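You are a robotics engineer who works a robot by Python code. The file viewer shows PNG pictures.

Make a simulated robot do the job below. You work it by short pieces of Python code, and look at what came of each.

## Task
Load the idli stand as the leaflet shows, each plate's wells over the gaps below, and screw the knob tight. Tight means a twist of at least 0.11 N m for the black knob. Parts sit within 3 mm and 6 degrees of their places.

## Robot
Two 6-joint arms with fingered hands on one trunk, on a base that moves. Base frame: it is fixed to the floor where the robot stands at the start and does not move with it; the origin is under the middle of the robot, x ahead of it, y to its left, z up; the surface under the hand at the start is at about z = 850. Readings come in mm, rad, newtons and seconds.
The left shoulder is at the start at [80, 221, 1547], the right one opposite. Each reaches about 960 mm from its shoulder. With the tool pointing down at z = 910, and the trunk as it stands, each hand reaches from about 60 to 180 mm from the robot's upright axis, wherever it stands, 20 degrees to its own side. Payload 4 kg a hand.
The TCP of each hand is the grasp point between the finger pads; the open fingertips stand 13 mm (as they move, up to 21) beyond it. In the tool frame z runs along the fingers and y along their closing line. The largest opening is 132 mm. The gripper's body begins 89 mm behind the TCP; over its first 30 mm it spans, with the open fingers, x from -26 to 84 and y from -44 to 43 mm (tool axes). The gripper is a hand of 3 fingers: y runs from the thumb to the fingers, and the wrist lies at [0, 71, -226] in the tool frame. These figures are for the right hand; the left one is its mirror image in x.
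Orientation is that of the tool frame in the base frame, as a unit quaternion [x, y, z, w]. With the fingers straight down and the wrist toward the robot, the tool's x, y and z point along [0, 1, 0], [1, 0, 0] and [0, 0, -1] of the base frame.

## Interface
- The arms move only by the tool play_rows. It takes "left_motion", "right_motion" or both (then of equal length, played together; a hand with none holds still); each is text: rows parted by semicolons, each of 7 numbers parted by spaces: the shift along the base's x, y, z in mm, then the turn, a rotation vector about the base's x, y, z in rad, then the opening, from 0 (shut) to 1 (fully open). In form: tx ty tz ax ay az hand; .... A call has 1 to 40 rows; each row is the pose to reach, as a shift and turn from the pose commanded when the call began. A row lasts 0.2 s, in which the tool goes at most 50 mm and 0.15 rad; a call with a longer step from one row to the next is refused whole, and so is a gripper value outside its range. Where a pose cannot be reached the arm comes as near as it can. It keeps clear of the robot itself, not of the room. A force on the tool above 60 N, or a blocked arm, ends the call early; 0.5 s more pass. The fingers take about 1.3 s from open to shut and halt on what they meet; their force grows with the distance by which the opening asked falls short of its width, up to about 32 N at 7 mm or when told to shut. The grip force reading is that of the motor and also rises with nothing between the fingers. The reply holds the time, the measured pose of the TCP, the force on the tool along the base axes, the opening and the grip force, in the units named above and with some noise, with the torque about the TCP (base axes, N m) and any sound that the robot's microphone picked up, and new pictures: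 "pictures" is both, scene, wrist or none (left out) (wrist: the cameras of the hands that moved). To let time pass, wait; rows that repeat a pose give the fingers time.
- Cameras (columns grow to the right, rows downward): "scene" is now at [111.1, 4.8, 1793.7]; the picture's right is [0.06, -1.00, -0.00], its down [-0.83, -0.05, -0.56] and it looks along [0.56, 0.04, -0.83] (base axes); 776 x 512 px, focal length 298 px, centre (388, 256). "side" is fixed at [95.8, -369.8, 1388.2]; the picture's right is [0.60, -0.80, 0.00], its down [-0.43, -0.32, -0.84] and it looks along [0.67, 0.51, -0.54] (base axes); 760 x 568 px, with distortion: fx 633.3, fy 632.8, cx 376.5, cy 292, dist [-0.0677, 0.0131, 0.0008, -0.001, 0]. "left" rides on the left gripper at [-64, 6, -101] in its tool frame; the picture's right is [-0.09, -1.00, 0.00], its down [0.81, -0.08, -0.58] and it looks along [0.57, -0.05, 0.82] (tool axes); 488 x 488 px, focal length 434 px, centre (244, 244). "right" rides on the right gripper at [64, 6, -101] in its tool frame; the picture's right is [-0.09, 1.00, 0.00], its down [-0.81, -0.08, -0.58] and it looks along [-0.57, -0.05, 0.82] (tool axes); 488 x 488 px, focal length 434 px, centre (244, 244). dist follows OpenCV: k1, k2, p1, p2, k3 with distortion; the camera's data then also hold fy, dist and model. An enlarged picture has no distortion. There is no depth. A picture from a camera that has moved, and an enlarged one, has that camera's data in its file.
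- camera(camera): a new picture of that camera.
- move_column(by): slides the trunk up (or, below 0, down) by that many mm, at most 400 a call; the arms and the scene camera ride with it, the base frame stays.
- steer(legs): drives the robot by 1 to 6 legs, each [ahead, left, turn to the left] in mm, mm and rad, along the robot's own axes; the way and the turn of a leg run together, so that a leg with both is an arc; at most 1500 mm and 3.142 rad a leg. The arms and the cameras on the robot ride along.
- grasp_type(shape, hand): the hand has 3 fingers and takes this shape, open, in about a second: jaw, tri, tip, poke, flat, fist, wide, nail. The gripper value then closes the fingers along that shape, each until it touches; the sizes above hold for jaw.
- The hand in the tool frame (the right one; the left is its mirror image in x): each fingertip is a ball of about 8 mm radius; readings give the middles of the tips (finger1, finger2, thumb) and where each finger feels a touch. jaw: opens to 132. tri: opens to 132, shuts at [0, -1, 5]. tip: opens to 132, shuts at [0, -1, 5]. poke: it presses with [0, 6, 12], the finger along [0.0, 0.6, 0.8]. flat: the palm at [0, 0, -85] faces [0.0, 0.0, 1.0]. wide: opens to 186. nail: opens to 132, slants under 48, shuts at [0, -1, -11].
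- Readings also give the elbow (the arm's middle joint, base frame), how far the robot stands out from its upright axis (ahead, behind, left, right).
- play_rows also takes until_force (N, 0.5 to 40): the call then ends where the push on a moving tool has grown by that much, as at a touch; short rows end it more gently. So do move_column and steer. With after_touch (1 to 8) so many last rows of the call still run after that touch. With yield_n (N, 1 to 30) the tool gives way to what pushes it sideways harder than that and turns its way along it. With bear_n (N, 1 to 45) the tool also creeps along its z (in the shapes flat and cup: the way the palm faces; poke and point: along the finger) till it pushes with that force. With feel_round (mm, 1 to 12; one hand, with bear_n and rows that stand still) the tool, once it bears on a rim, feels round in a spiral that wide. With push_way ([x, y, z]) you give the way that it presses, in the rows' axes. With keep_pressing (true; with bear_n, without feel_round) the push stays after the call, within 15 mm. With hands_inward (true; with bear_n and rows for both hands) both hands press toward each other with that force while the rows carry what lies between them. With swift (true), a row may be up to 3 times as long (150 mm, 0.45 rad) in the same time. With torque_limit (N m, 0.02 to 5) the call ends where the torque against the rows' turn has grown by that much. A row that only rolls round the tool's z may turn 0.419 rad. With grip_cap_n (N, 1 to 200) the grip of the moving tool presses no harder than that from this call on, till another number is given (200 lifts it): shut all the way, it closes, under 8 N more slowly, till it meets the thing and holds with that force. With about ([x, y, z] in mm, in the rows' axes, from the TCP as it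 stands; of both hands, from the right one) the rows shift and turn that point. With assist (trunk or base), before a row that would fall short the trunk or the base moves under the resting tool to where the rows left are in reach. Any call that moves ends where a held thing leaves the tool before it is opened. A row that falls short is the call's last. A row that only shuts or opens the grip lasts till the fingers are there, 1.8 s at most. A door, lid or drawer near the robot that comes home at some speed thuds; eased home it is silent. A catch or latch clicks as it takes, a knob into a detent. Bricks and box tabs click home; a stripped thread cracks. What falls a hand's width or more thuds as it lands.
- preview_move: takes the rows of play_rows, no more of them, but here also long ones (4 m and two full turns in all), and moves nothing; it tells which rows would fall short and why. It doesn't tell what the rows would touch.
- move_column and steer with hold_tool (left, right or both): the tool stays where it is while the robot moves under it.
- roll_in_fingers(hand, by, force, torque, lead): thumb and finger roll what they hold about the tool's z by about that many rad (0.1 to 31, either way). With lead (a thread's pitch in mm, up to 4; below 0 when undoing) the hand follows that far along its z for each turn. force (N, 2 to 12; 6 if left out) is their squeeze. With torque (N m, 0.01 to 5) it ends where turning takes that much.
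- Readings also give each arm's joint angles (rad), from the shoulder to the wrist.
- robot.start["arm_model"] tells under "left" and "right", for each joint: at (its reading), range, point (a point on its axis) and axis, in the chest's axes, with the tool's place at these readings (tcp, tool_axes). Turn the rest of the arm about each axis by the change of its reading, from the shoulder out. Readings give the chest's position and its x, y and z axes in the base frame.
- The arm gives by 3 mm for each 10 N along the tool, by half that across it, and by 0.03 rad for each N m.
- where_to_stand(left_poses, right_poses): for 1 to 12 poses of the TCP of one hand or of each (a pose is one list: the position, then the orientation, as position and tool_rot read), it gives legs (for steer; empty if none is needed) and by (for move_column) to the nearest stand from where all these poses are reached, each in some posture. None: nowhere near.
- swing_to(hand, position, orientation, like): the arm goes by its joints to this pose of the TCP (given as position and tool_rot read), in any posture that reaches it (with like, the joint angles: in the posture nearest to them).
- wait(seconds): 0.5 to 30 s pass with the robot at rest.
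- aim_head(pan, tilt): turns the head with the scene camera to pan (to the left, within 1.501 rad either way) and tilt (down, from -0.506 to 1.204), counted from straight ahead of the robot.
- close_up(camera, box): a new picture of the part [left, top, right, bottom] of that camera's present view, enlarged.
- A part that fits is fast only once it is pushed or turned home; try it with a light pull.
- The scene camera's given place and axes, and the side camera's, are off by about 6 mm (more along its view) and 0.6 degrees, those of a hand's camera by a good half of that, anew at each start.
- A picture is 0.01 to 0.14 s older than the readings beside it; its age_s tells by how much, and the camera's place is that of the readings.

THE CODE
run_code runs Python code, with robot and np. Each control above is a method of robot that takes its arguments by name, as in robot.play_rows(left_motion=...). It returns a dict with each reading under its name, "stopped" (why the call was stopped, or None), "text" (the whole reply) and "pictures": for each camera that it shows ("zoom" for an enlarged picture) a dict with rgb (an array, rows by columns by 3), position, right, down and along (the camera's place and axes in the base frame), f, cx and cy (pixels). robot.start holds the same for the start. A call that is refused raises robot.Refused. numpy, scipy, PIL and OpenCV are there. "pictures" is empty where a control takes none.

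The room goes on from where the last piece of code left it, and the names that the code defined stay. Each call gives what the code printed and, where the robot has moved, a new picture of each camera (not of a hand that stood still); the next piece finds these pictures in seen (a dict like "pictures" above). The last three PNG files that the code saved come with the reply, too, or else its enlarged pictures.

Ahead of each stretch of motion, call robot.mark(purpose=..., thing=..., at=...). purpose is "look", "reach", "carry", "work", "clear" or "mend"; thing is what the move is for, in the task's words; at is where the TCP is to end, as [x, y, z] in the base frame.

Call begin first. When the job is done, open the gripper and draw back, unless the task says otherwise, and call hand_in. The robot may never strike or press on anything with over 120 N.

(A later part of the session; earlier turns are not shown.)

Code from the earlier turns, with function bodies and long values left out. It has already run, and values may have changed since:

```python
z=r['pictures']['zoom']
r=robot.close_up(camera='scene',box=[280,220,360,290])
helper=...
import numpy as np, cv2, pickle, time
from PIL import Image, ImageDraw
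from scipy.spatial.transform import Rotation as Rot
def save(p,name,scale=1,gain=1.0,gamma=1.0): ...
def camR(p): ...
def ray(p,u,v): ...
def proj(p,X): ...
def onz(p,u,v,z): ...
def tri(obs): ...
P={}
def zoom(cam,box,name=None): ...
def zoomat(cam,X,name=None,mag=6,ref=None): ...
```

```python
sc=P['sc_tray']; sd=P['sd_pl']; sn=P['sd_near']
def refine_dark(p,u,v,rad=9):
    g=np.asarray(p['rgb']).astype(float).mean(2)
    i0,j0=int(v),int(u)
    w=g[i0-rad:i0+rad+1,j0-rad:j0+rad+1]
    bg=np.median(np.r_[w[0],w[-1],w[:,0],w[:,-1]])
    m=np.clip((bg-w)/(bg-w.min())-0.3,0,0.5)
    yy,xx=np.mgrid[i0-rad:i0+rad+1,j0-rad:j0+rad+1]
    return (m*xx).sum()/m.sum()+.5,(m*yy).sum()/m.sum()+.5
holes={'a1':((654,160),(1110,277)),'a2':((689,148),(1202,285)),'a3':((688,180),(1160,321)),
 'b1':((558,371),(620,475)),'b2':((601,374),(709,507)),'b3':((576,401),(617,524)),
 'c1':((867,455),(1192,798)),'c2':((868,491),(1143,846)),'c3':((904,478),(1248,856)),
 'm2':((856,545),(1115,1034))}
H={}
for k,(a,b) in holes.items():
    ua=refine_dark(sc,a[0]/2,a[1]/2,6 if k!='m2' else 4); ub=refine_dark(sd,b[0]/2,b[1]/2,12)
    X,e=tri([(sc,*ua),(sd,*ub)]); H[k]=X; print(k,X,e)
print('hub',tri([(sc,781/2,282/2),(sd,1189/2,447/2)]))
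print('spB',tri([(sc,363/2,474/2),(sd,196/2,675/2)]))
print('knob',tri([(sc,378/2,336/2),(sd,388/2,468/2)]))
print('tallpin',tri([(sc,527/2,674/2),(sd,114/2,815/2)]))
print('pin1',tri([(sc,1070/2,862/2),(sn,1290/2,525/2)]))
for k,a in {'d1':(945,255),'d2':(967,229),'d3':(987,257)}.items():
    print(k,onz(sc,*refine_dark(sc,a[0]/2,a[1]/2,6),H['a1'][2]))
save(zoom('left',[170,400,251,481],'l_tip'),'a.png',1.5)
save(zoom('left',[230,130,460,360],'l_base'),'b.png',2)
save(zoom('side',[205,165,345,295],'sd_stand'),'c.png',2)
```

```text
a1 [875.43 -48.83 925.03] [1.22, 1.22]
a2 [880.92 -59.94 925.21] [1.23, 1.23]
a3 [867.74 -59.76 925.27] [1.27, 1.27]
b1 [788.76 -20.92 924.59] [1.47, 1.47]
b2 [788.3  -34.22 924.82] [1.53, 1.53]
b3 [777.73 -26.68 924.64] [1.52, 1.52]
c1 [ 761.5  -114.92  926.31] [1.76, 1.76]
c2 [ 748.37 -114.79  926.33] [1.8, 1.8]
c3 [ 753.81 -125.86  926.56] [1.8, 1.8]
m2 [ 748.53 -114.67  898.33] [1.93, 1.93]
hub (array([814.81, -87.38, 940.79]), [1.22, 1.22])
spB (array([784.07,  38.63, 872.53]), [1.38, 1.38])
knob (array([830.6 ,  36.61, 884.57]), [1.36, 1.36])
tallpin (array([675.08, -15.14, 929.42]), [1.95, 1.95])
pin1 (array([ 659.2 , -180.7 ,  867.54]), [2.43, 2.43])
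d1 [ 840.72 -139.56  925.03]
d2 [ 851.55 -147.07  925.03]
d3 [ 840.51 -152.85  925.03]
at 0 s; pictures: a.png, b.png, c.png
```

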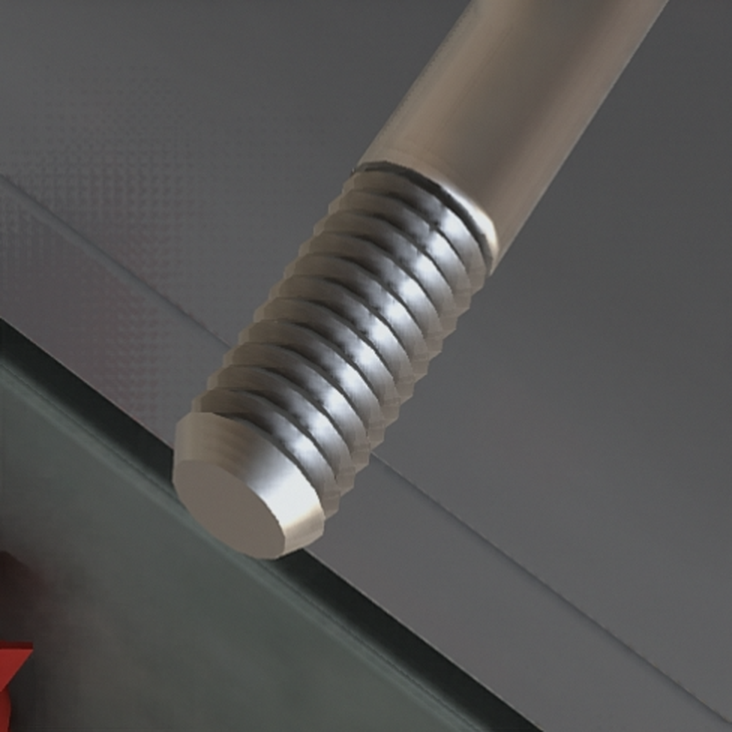

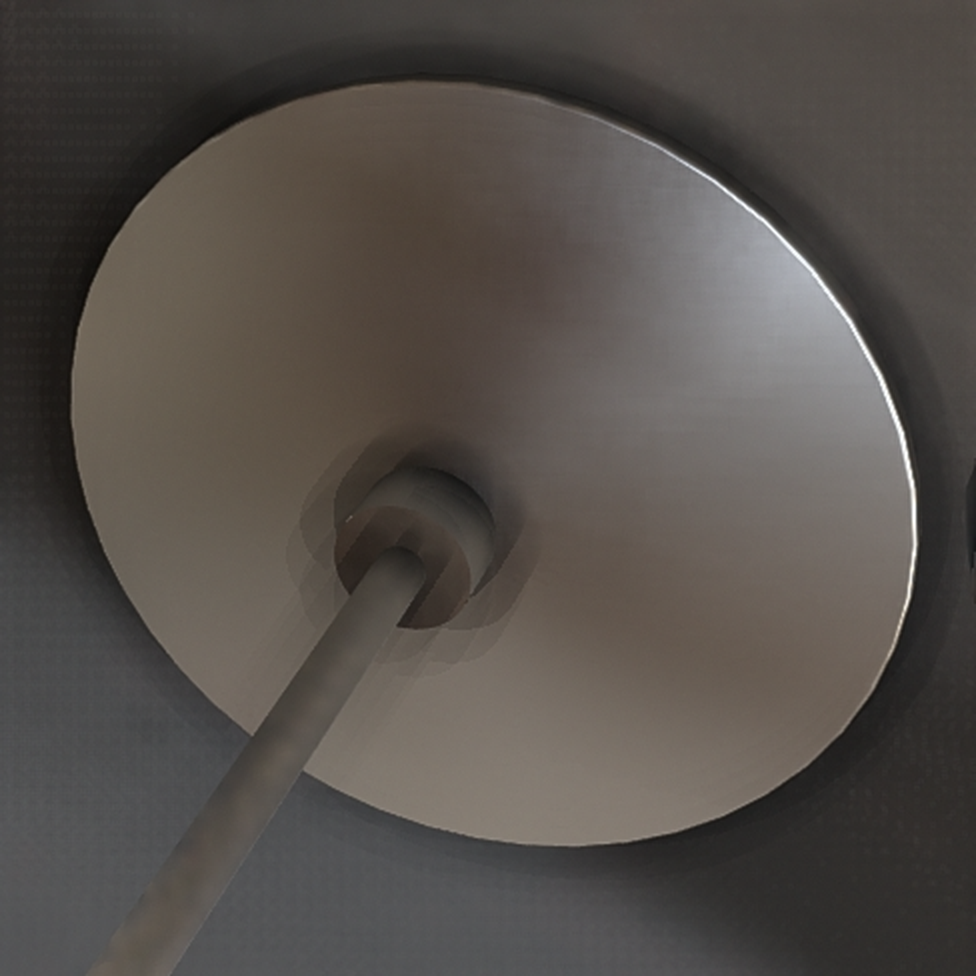

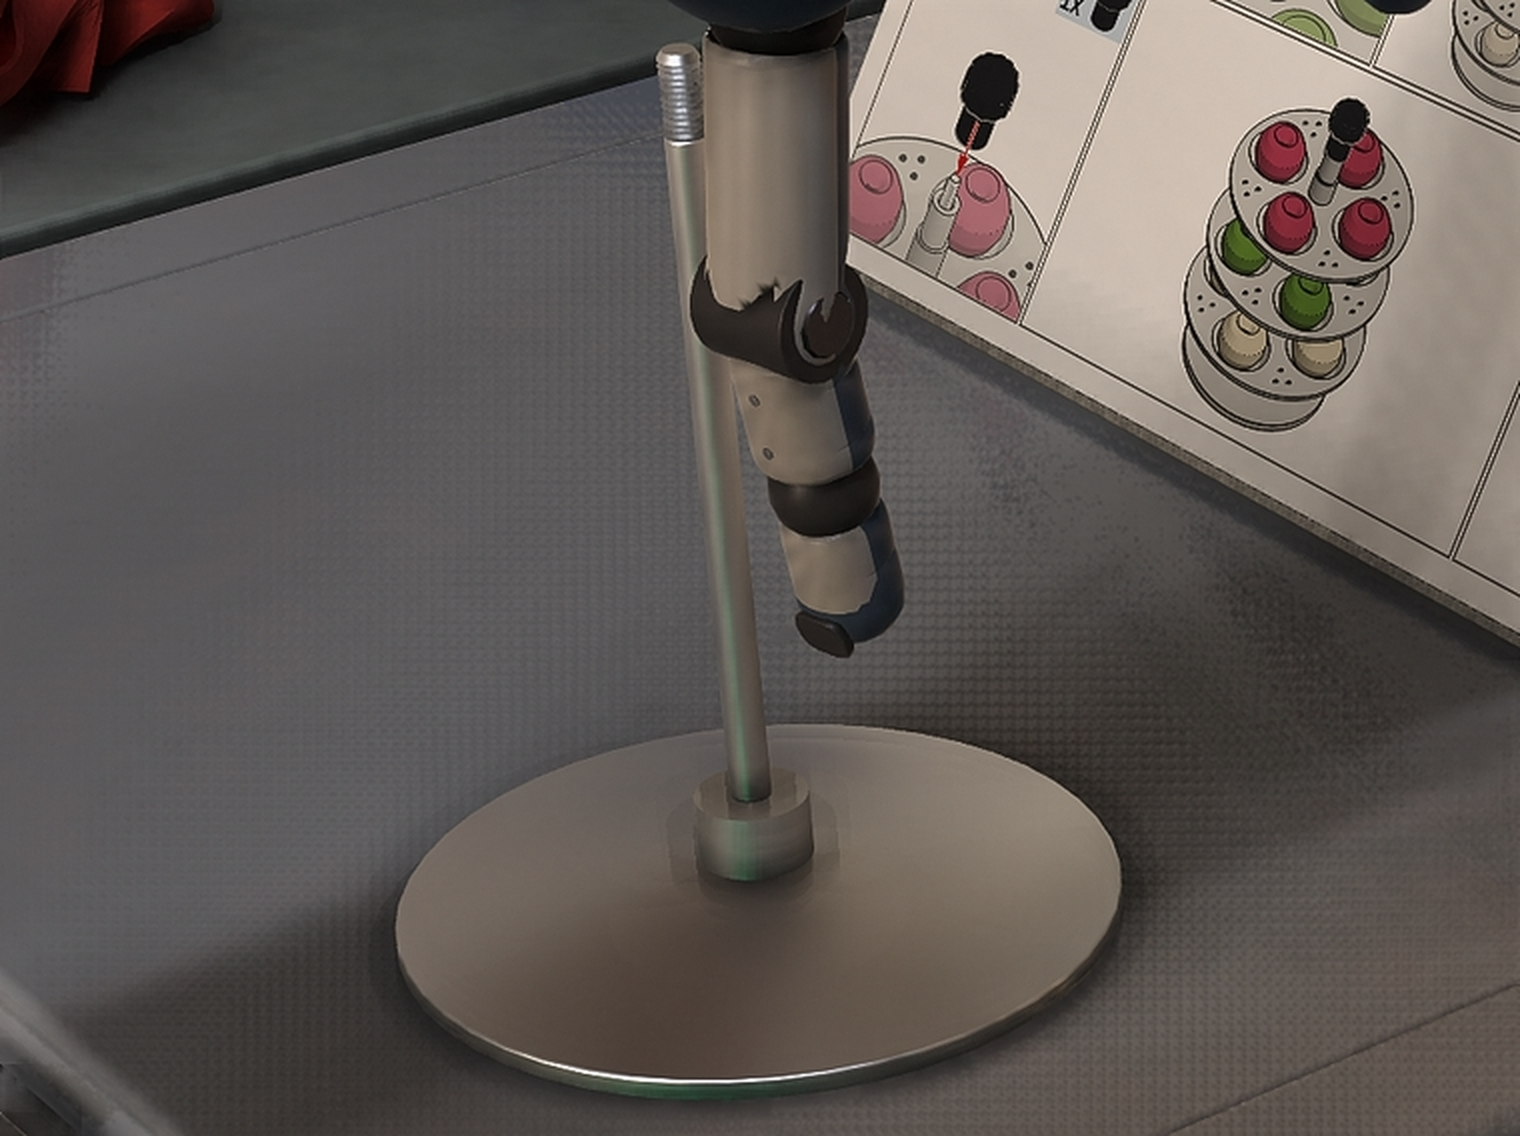

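```python
lt=P['l_tip']; lb=P['l_base']; ss=P['sd_stand']
print('tip',tri([(lt,229/1.5,509/1.5),(ss,677/2,49/2)]))
print('collar top',tri([(lb,402/2,567/2),(ss,751/2,793/2)]))
print('thread start', tri([(lt,426/1.5,222/1.5),(ss,686/2,139/2)]))
save(zoom('side',[490,170,690,410],'sd_rh'),'a.png',2)
save(zoom('right',[230,0,330,100],'r_pin'),'b.png',1.5,gain=2)
save(P['s0_right'],'c.png',2,gain=2)
```

```text
tip (array([ 735.7 ,  335.52, 1021.68]), [2.15, 2.15])
collar top (array([734.97, 333.41, 867.3 ]), [0.53, 0.53])
thread start (array([ 736.04,  336.32, 1003.98]), [2.11, 2.11])
at 0 s; pictures: a.png, b.png, c.png
```

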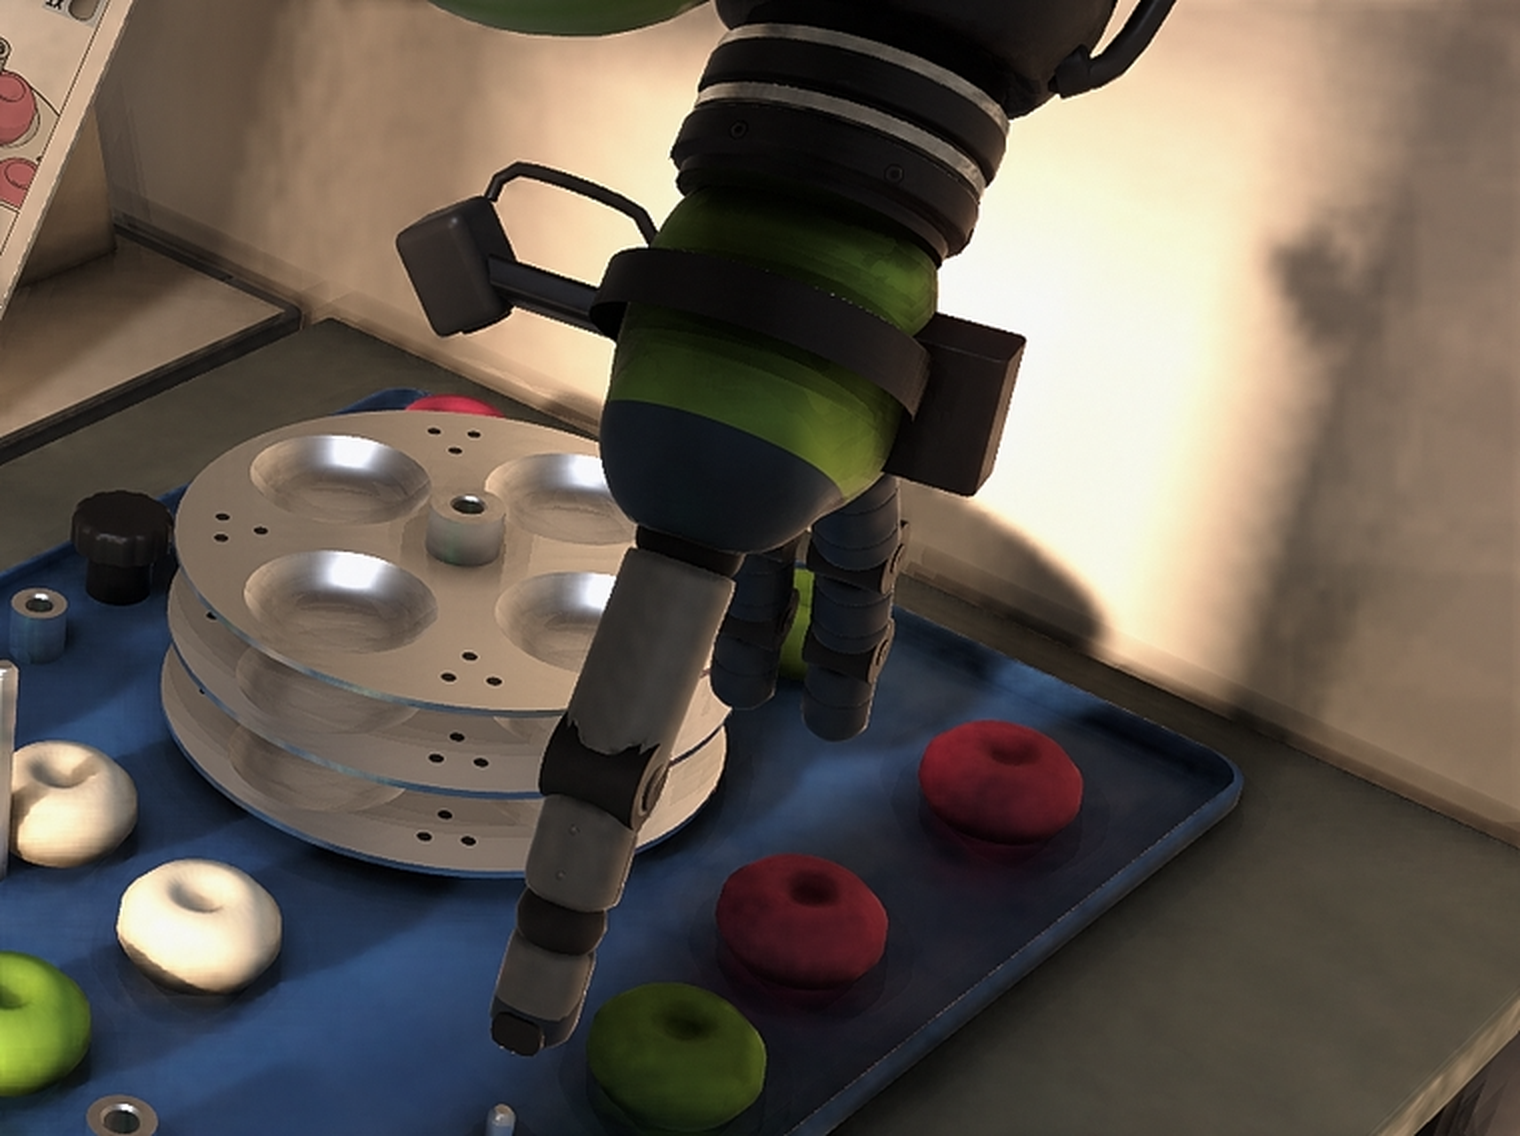

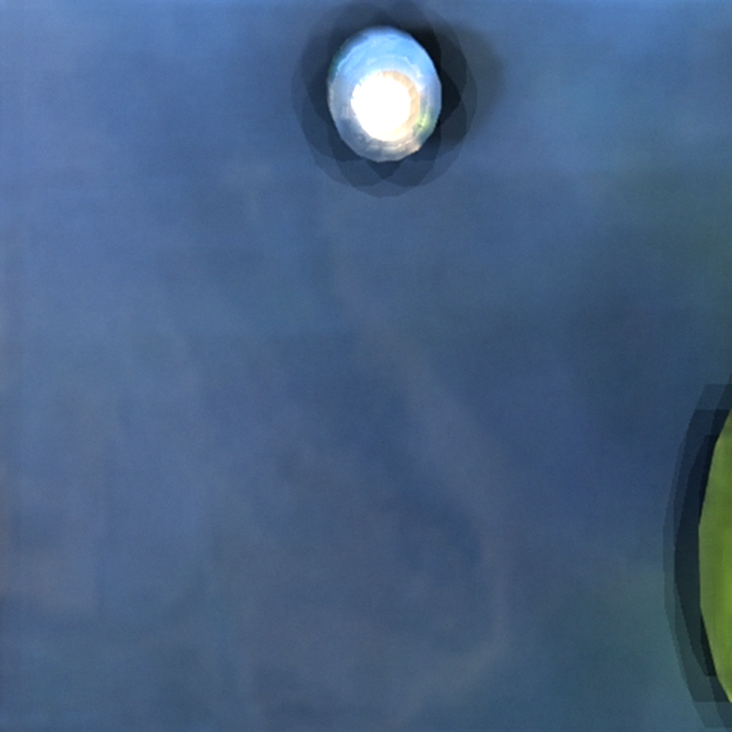

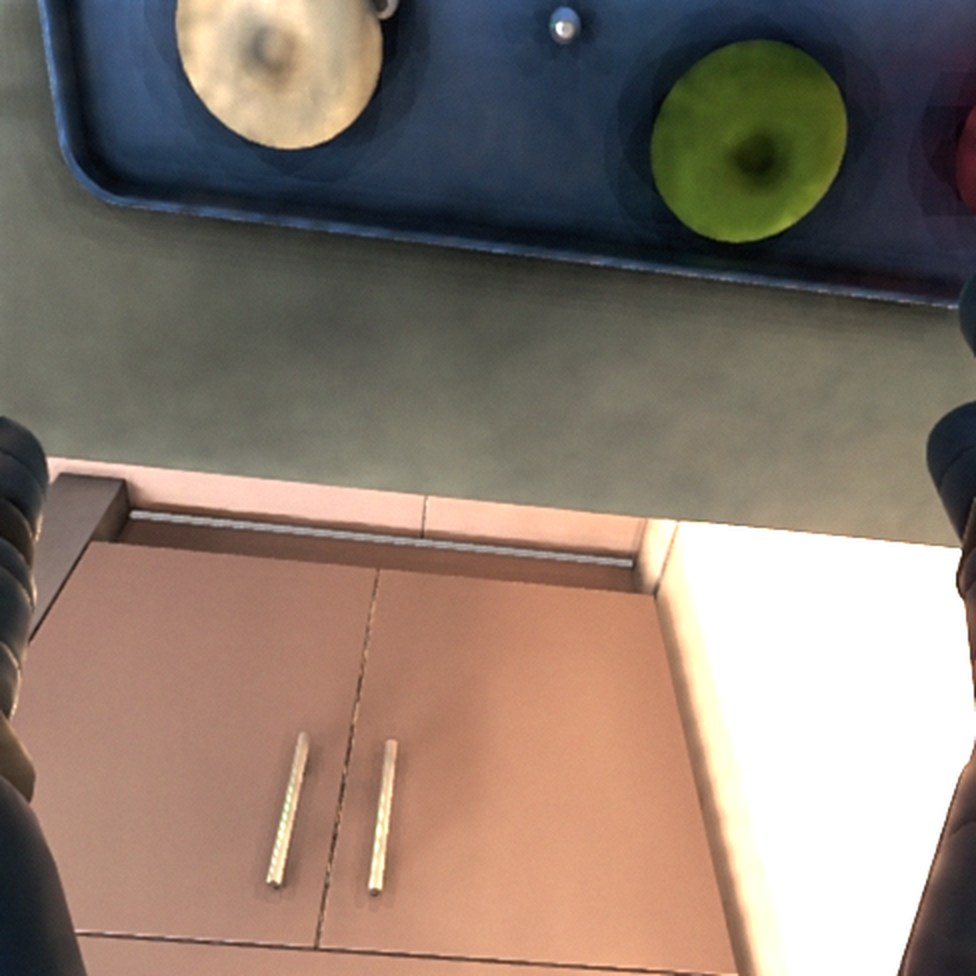

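```python
s0=P['s0_scene']; sd0=P['s0_side']
print('leaflet corners', onz(s0,367.5,229,850), onz(s0,273.5,207.5,850))
print('leaflet TL',tri([(s0,272.5,132.5),(sd0,347-0,53)]))
print('table corners', onz(s0,342,297,850), onz(s0,485,337,850), onz(s0,384,196,850), onz(sd0,262,343,850), onz(sd0,759,352,850))
print('fridge', onz(sd0,88,228,850), onz(s0,268,171,850))
save(zoom('scene',[480,0,776,200],'sc_shelf'),'a.png',1.5,gamma=0.7)
save(zoom('scene',[0,0,400,264],'sc_shelfL'),'b.png',1.5,gamma=0.7)
save(zoom('scene',[200,230,560,512],'sc_floor'),'c.png',1.5,gamma=0.8)
```

```text
leaflet corners [870.36 136.9  850.  ] [962.66 551.53 850.  ]
leaflet TL (array([1140.31,  515.15, 1102.26]), [13.4, 13.4])
table corners [560.99 194.85 850.  ] [ 448.87 -287.45  850.  ] [1061.23   83.16  850.  ] [565.91 189.83 850.  ] [ 971.48 -382.81  850.  ]
fridge [618.5  721.15 850.  ] [1190.85  642.31  850.  ]
at 0 s; pictures: a.png, b.png, c.png
```

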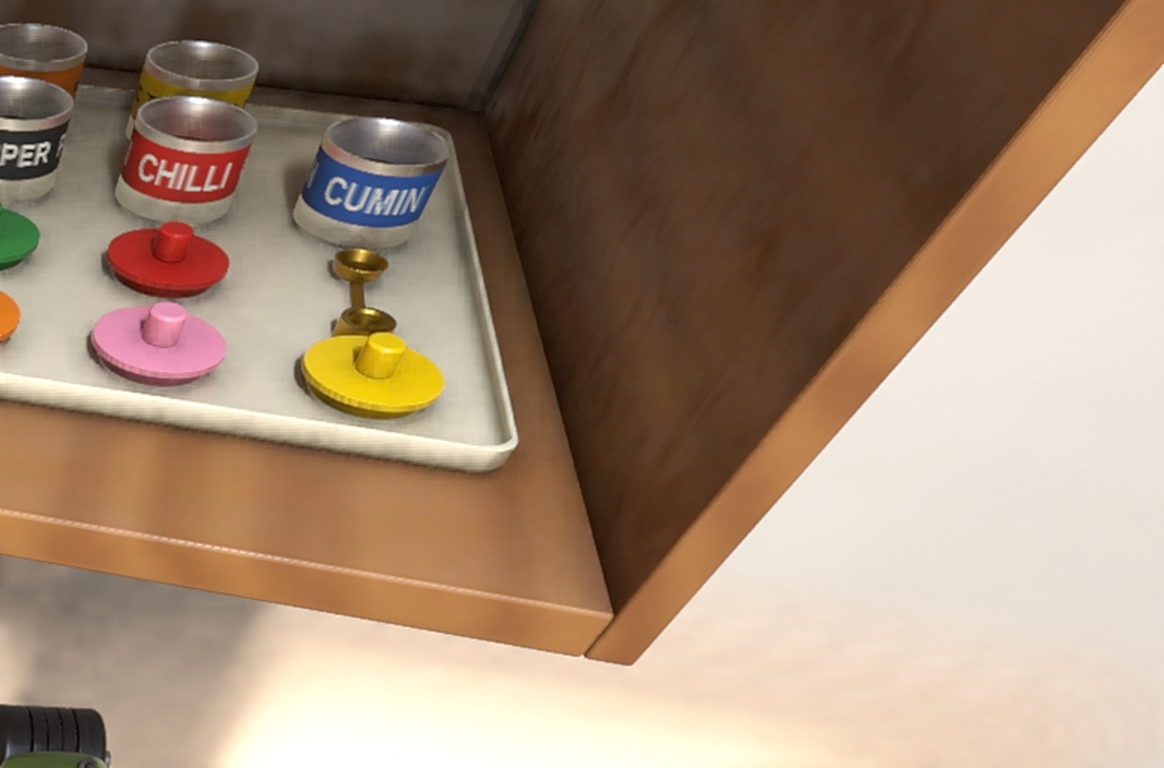

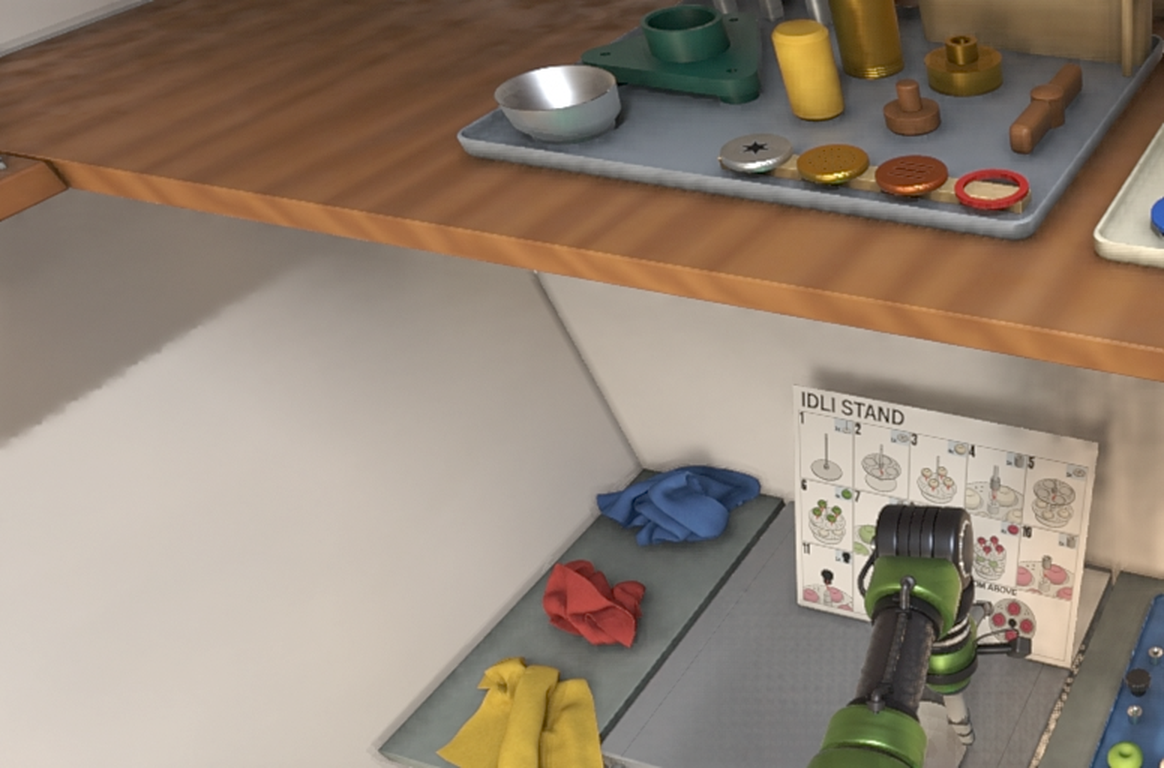

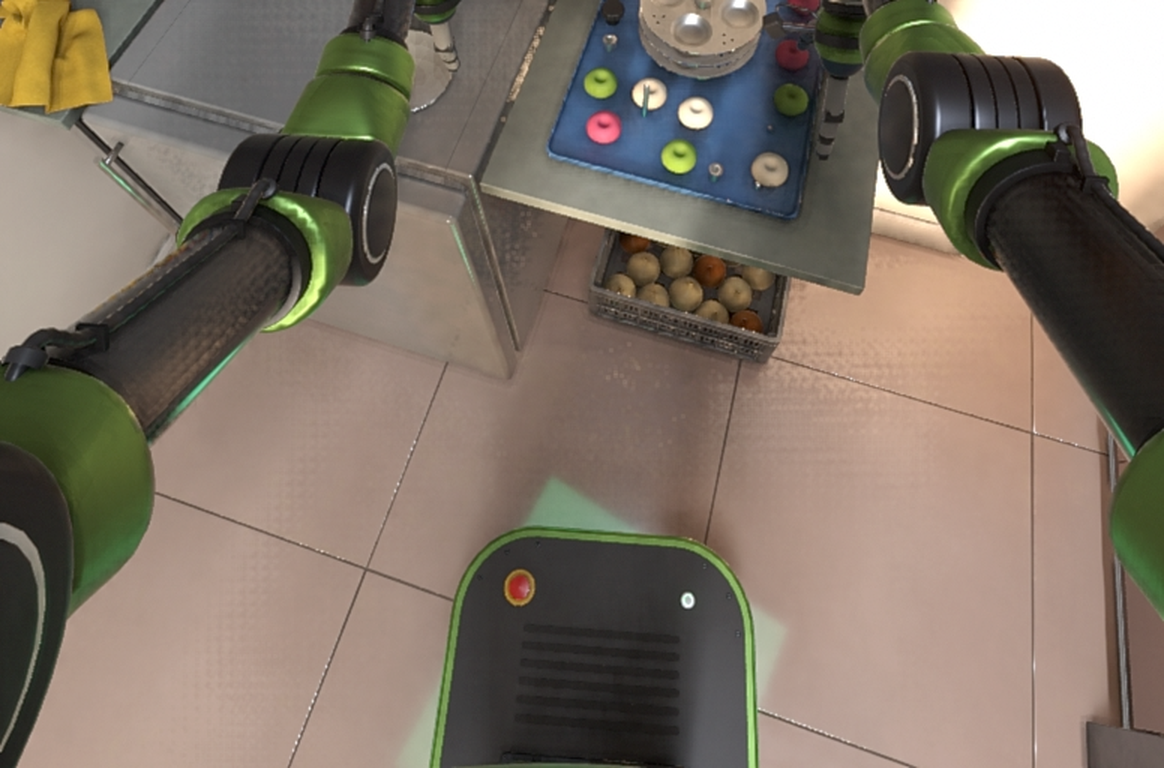

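```python
sh=P['sc_shelf']; sL=P['sc_shelfL']; fl=P['sc_floor']
ang=np.deg2rad(-12.8); n=np.array([np.cos(ang),np.sin(ang),0]); t=np.array([-np.sin(ang),np.cos(ang),0])
dw=n@np.array([1061,83,0]); print('wall',dw)
def onplane(p,u,v,n,d):
    o,dd=ray(p,u,v); return o+dd*(d-n@o)/(n@dd)
for off in (0,-20,20):
    B=onplane(sh,485/1.5,112/1.5,n,dw+off); F=onz(sh,612/1.5,616/1.5,B[2]); Fb=onplane(sh,585/1.5,655/1.5,n,n@F)
    Lf=onz(sL,45/1.5,160/1.5,B[2])
    print(off,'back',B,'front',F,n@F,'bottom',Fb,'left hinge',Lf,n@Lf)
print('fridge door bottom',onz(fl,510/1.5,378/1.5,30),'top',onz(fl,462/1.5,195/1.5,850))
print('crate',onz(fl,770/1.5,362/1.5,0),onz(fl,590/1.5,318/1.5,0))
print('base front', onz(fl,600/1.5,530/1.5,300),onz(fl,600/1.5,530/1.5,250))
# idli fits from silhouettes
import colorsys
sc2=zoom('scene',[360,200,489,310],'sc_all')
save(sc2,'a.png',2)
save(zoom('side',[355,295,495,415],'sd_left'),'b.png',2)
```

```text
wall 1016.2449396157868
0 back [ 945.92 -423.54 1519.32] front [ 479.62 -318.27 1519.32] 538.214925044632 bottom [ 479.26 -319.84 1501.63] left hinge [ 738.73  804.42 1519.32] 542.1559475345782
-20 back [ 927.55 -414.12 1525.35] front [ 471.51 -311.16 1525.35] 528.7329926084313 bottom [ 471.16 -312.7  1508.06] left hinge [ 724.92  786.82 1525.35] 532.5873010018644
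20 back [ 964.29 -432.97 1513.28] front [ 487.73 -325.38 1513.28] 547.6968574808325 bottom [ 487.37 -326.99 1495.2 ] left hinge [ 752.54  822.01 1513.28] 551.724594067292
fridge door bottom [508.93 226.85  30.  ] top [542.23 213.12 850.  ]
crate [ 583.91 -322.52    0.  ] [653.64  70.23   0.  ]
base front [223.92  18.38 300.  ] [227.69  18.83 250.  ]
at 0 s; pictures: a.png, b.png
```

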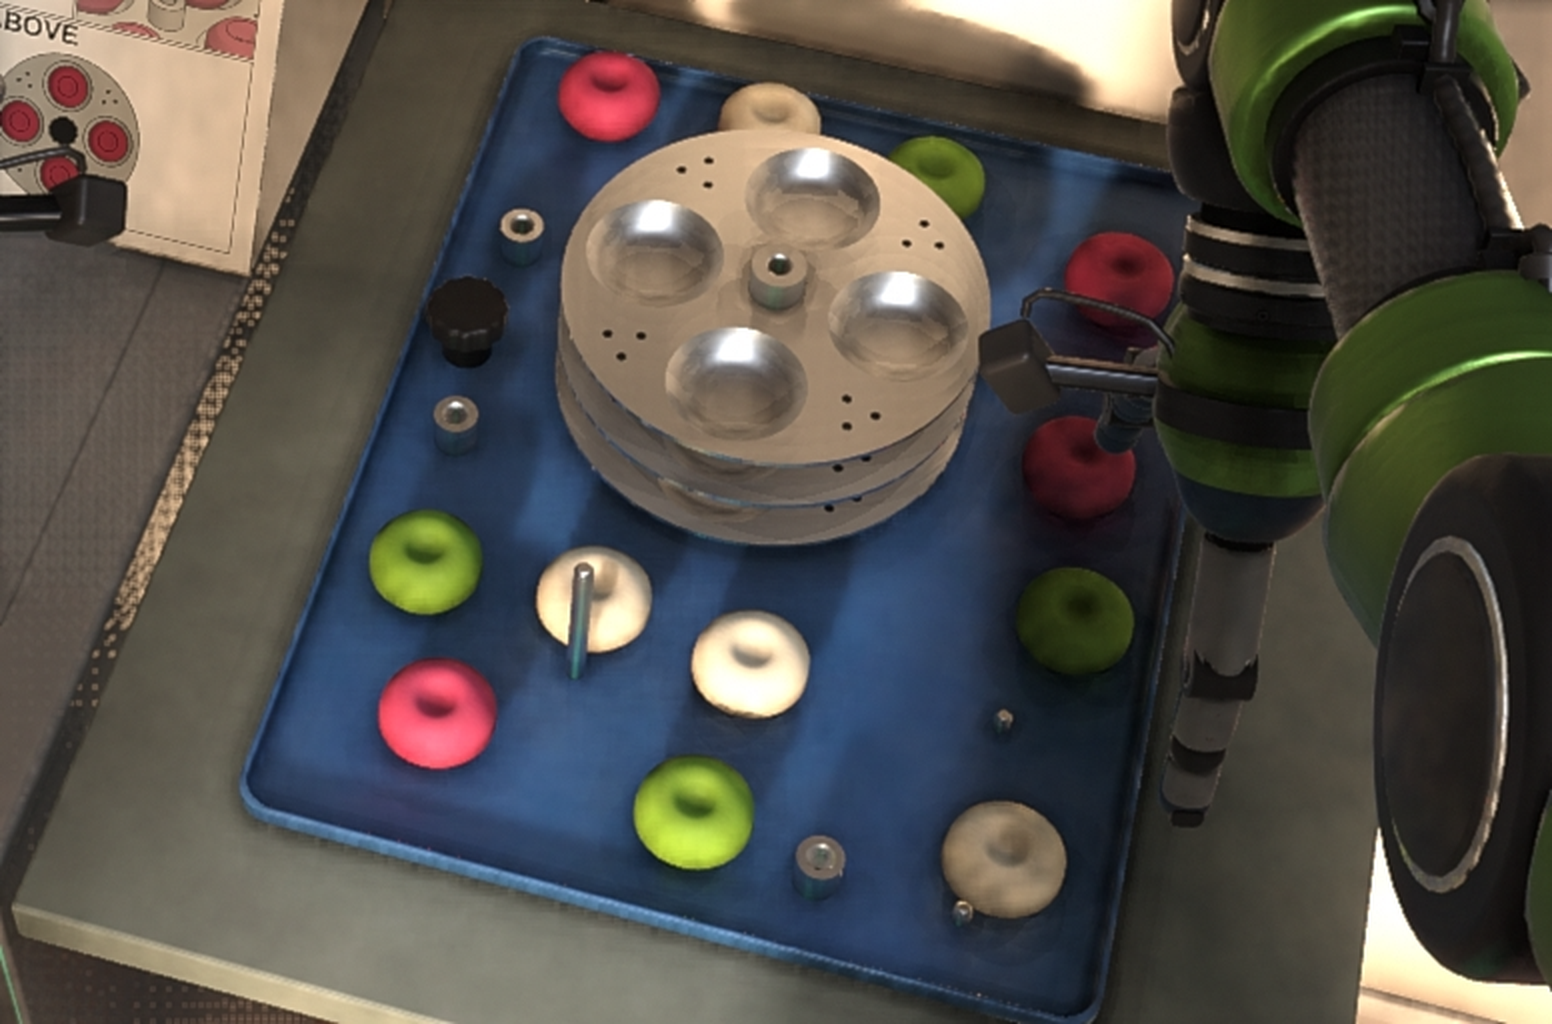

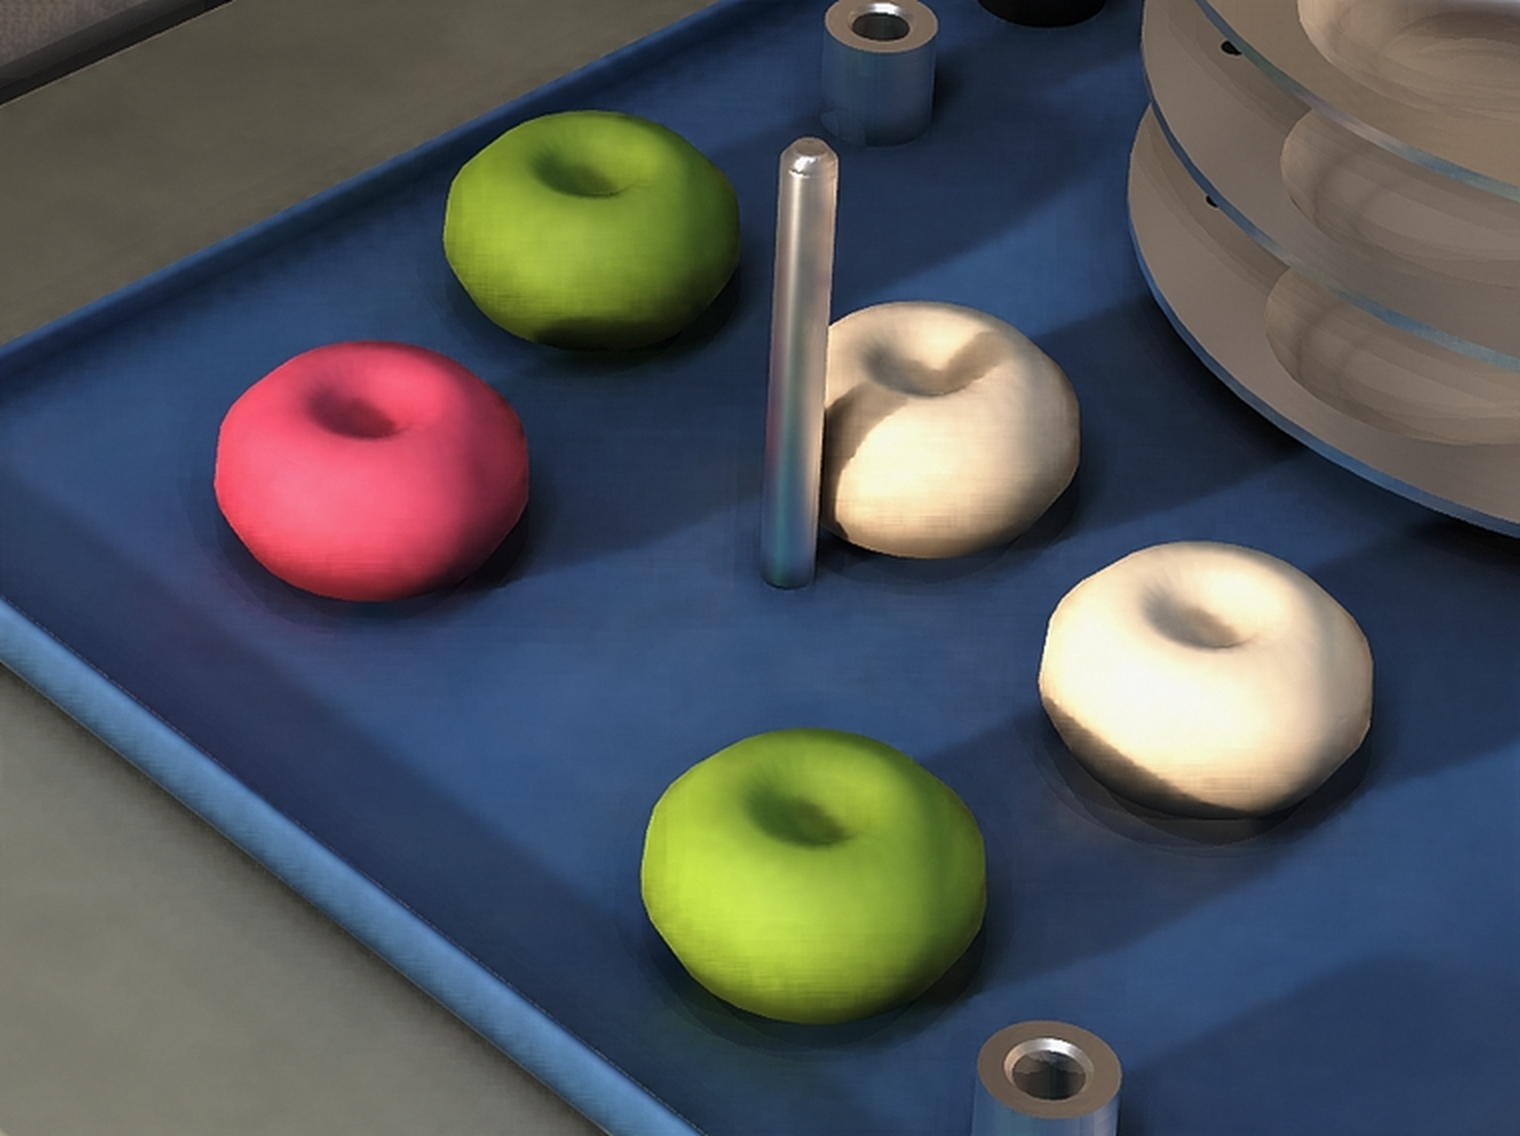

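```python
sc2=P['sc_all']; sl=P['sd_left']
# idli shape from silhouette: body of revolution, fit support function
def seg_contour(p,seed,kind,thr=None):
    a=np.asarray(p['rgb']).astype(float); R,G,B=a[...,0],a[...,1],a[...,2]
    s=R+G+B+10
    if kind=='g': f=(G-B)/s
    elif kind=='r': f=(R-G)/s
    else: f=(R-B)/s
    f=cv2.GaussianBlur(f,(0,0),0.7)
    thr={'g':0.08,'r':0.12,'c':0.0}[kind] if thr is None else thr
    m=(f>thr).astype(np.uint8)
    nl,lab=cv2.connectedComponents(m); mm=(lab==lab[int(seed[1]),int(seed[0])]).astype(np.uint8)
    c=max(cv2.findContours(mm,cv2.RETR_EXTERNAL,cv2.CHAIN_APPROX_NONE)[0],key=len)[:,0,:]+0.5
    return c
seeds={'G1':((426,562),'g'),'R1':((437,713),'r'),'G2':((694,812),'g'),'C1':((594,600),'c'),'C2':((750,664),'c'),'C3':((1004,859),'c'),'G3':((1075,621),'g'),'R2':((1079,467),'r'),'R3':((1119,280),'r'),'R4':((609,96),'r'),'C4':((770,123),'c'),'G4':((937,180),'g')}
ID={}
for k,(s,kind) in seeds.items():
    ID[k]=onz(sc2,s[0]/2,s[1]/2,871); print(k,ID[k])
for k,a,b in [('G2',(694,812),(813,876)),('R1',(437,713),(372,471)),('G1',(426,562),(592,231)),('C2',(750,664),(1206,679))]:
    X,e=tri([(sc2,a[0]/2,a[1]/2),(sl,b[0]/2,b[1]/2)]); print(k,X,e)
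X=ID['G2']; d=(X-sl['position'])@sl['along']; print('diam',(986-641)/2*d/sl['f'],'vert extent',(1024-728)/2*d/sl['f'], 'elev',np.rad2deg(np.arcsin(-ray(sl,813/2,876/2)[1][2])))
print('spA',onz(sc2,521/2,224/2,873),'spB',onz(sc2,456/2,411/2,873),'spC',tri([(sc2,821/2,855/2),(sl,1048/2,1069/2)]))
print('pin2',tri([(sc2,963/2,908/2),(sn,850/2,840/2)]))
print('tall pin base',onz(sl,788/2,575/2,856), onz(sc2,577/2,673/2,856))
# plate
hub=np.array([814.8,-87.4,940.8]); d=(hub-sd['position'])@sd['along']; k=d/sd['f']/2
print('hub dia',(1276-1099)*k,'hole',(1226-1152)*k,'chamfer',(1232-1146)*k)
for nm,(l,r_) in {'w1':((685,372),(1101,400)),'w2':((671,655),(1116,685))}.items():
    A=onz(sd,l[0]/2,l[1]/2,925.3);B=onz(sd,r_[0]/2,r_[1]/2,925.3); print(nm,(A+B)/2,np.linalg.norm(A-B),np.linalg.norm(((A+B)/2-hub)[:2]))
for pt in [(510,500),(1350,922),(1100,229),(700,765)]:
    print('rim r',np.linalg.norm((onz(sd,pt[0]/2,pt[1]/2,925.3)-hub)[:2]))
for kk,v in H.items(): print(kk,np.linalg.norm((v-hub)[:2]).round(1),np.rad2deg(np.arctan2(*(v-hub)[1::-1])).round(1))
d=(np.array([784,38.6,872])-sd['position'])@sd['along']; k=d/sd['f']/2
print('spacer dia',(260-131)*k,'hole',(229-163)*k,'chamf',(236-157)*k,'h',(815-709)*k/np.cos(np.arcsin(-ray(sd,98,370)[1][2])))
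d=(np.array([830,36.6,880])-sd['position'])@sd['along']; k=d/sd['f']/2
print('knob dia',(508-270)*k,'neck',(456-304)*k)
d=(np.array([735.7,335.5,1004])-lt['position'])@lt['along']; k=d/lt['f']/1.5
print('rod dia',np.hypot(497-360,265-165)*k,'tip flat',np.hypot(285-175,550-470)*k)
```

```text
G1 [709.84  47.16 871.  ]
R1 [641.18  38.43 871.  ]
G2 [604.65 -60.42 871.  ]
C1 [696.21 -20.03 871.  ]
C2 [670.7  -81.34 871.  ]
C3 [ 592.29 -175.4   871.  ]
G3 [ 698.42 -208.41  871.  ]
R2 [ 772.62 -214.81  871.  ]
R3 [ 871.59 -238.21  871.  ]
R4 [963.19 -18.26 871.  ]
C4 [951.6  -90.09 871.  ]
G4 [ 922.9  -162.88  871.  ]
G2 [608.34 -61.97 868.76] [2.56, 2.56]
R1 [645.86  37.48 866.84] [2.28, 2.28]
G1 [714.26  46.33 867.29] [1.98, 1.98]
C2 [674.02 -82.97 869.56] [2.5, 2.5]
diam 44.95910058747591 vert extent 38.57360514171846 elev 40.878107850719836
spA [884.74  17.55 873.  ] spB [783.27  39.61 873.  ] spC (array([ 589.94, -108.57,  874.81]), [2.35, 2.35])
pin2 (array([ 576.19, -162.02,  866.93]), [3.13, 3.13])
tall pin base [676.48 -16.66 856.  ] [671.36 -14.84 856.  ]
hub dia 22.575007560875193 hole 9.438138754264205 chamfer 10.968647741442183
w1 [832.09 -39.26 925.3 ] 55.03024693933933 51.15086376893279
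w2 [769.11 -72.31 925.3 ] 55.06181490921094 48.11410993731131
rim r 83.79572791318877
rim r 82.46636092190677
rim r 86.39975126633188
rim r 82.79203402036427
a1 71.9 32.5
a2 71.6 22.6
a3 59.7 27.6
b1 71.4 111.4
b2 59.4 116.5
b3 71.1 121.4
c1 60.0 -152.7
c2 71.9 -157.6
c3 72.1 -147.8
m2 71.7 -157.6
spacer dia 17.980429640630515 hole 9.199289583578402 chamf 11.01127086519233 h 17.675216536220315
knob dia 34.06924435360546 neck 21.758508998941302
rod dia 8.499610323871432 tip flat 6.815888800899328
at 0 s; pictures: none, as the robot has not moved
```

```python
kin = r'''
AM=robot.start['arm_model']
class Arm:
    def __init__(s,side):
        m=AM[side]; s.side=side
        s.q0=np.array(m['at']); s.rng=np.array(m['range']); s.pt=np.array(m['point']); s.ax=np.array(m['axis'],float)
        for i in range(7):
            if i!=2: s.ax[i]/=np.linalg.norm(s.ax[i])
        s.tcp=np.array(m['tcp']); U,_,Vt=np.linalg.svd(np.array(m['tool_axes']).T); s.R0=U@Vt
        s.idx=[0,1,3,4,5,6]
        s.K=[np.array([[0,-a[2],a[1]],[a[2],0,-a[0]],[-a[1],a[0],0]]) for a in s.ax]
    def fk(s,q,full=False):
        R=np.eye(3); t=np.zeros(3); pts=[]; axs=[]
        for i in range(7):
            pts.append(R@s.pt[i]+t); axs.append(R@s.ax[i])
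            if i==2: continue
            d=q[i]-s.q0[i]; K=s.K[i]; Ri=np.eye(3)+np.sin(d)*K+(1-np.cos(d))*K@K
            t=t+R@(s.pt[i]-Ri@s.pt[i]); R=R@Ri
        p=R@s.tcp+t; Rt=R@s.R0
        return (p,Rt,np.array(pts),np.array(axs)) if full else (p,Rt)
    def ik(s,p,R,q,it=60):
        q=np.array(q,float)
        for k in range(it):
            pc,Rc,pts,axs=s.fk(q,True)
            e=np.r_[p-pc,200*Rot.from_matrix(R@Rc.T).as_rotvec()]
            if np.linalg.norm(e)<0.05: break
            J=np.array([np.r_[np.cross(axs[i],pc-pts[i]),200*axs[i]] for i in s.idx]).T
            dq=J.T@np.linalg.solve(J@J.T+25*np.eye(6),e)
            m=np.abs(dq).max()
            if m>0.3: dq*=0.3/m
            q[s.idx]+=dq; q=np.clip(q,s.rng[:,0],s.rng[:,1])
        return q,np.linalg.norm(e)
    def margin(s,q): return min(min(q[i]-s.rng[i,0],s.rng[i,1]-q[i]) for i in s.idx)
ARM={k:Arm(k) for k in ('left','right')}
def Rz(a): return Rot.from_rotvec([0,0,a]).as_matrix()
def toolR(psi,tilt=0.,pitch=0.):
    """psi: azimuth of tool y (deg); tilt: deg about tool y; pitch: deg about tool x"""
    a=np.deg2rad(psi); y=np.array([np.cos(a),np.sin(a),0]); z=np.array([0,0,-1.]); x=np.cross(y,z)
    return np.array([x,y,z]).T@Rot.from_rotvec([0,np.deg2rad(tilt),0]).as_matrix()@Rot.from_rotvec([np.deg2rad(pitch),0,0]).as_matrix()
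def chest_of(x,y,th,z): return np.array([x,y,0])+Rz(th)@np.array([6.2,0,z]), Rz(th)@np.array([[1,0,0.0038],[0,1,0],[-0.0038,0,1]])
'''
open('kin.py','w').write(kin); exec(kin)
S=robot.start
for sd_ in ('left','right'):
    p,R=ARM[sd_].fk(S[sd_+'_joint angles']); C=np.array(S['chest axes']).T
    print(C@p+S['chest position'],S[sd_+'_position'])
print('door', onz(sd0,222,358,840), n@onz(sd0,222,358,840), onz(sd0,87,232,840), n@onz(sd0,87,232,840))
for z in (250,300,350): print(z,onz(fl,445/1.5,700/1.5,z),onz(fl,757/1.5,700/1.5,z),onz(fl,600/1.5,530/1.5,z))
save(zoom('scene',[440,175,520,295],'sc_rh'),'a.png',2,gamma=0.8)
save(zoom('side',[230,70,380,250],'sd_lh'),'b.png',2,gamma=0.8)
```

```text
[ 724.22  219.48 1020.05] [728.5, 220.8, 1017.4]
[ 641.97 -220.21  988.29] [646.0, -217.9, 987.3]
door [516.36 219.53 840.  ] 454.89446833853515 [617.42 727.24 840.  ] 440.9557584328988
250 [-10.38 237.38 250.  ] [  19.49 -232.26  250.  ] [227.69  18.83 250.  ]
300 [ -6.45 229.85 300.  ] [  22.46 -224.58  300.  ] [223.92  18.38 300.  ]
350 [ -2.51 222.32 350.  ] [  25.43 -216.9   350.  ] [220.14  17.93 350.  ]
at 0 s; pictures: a.png, b.png
```

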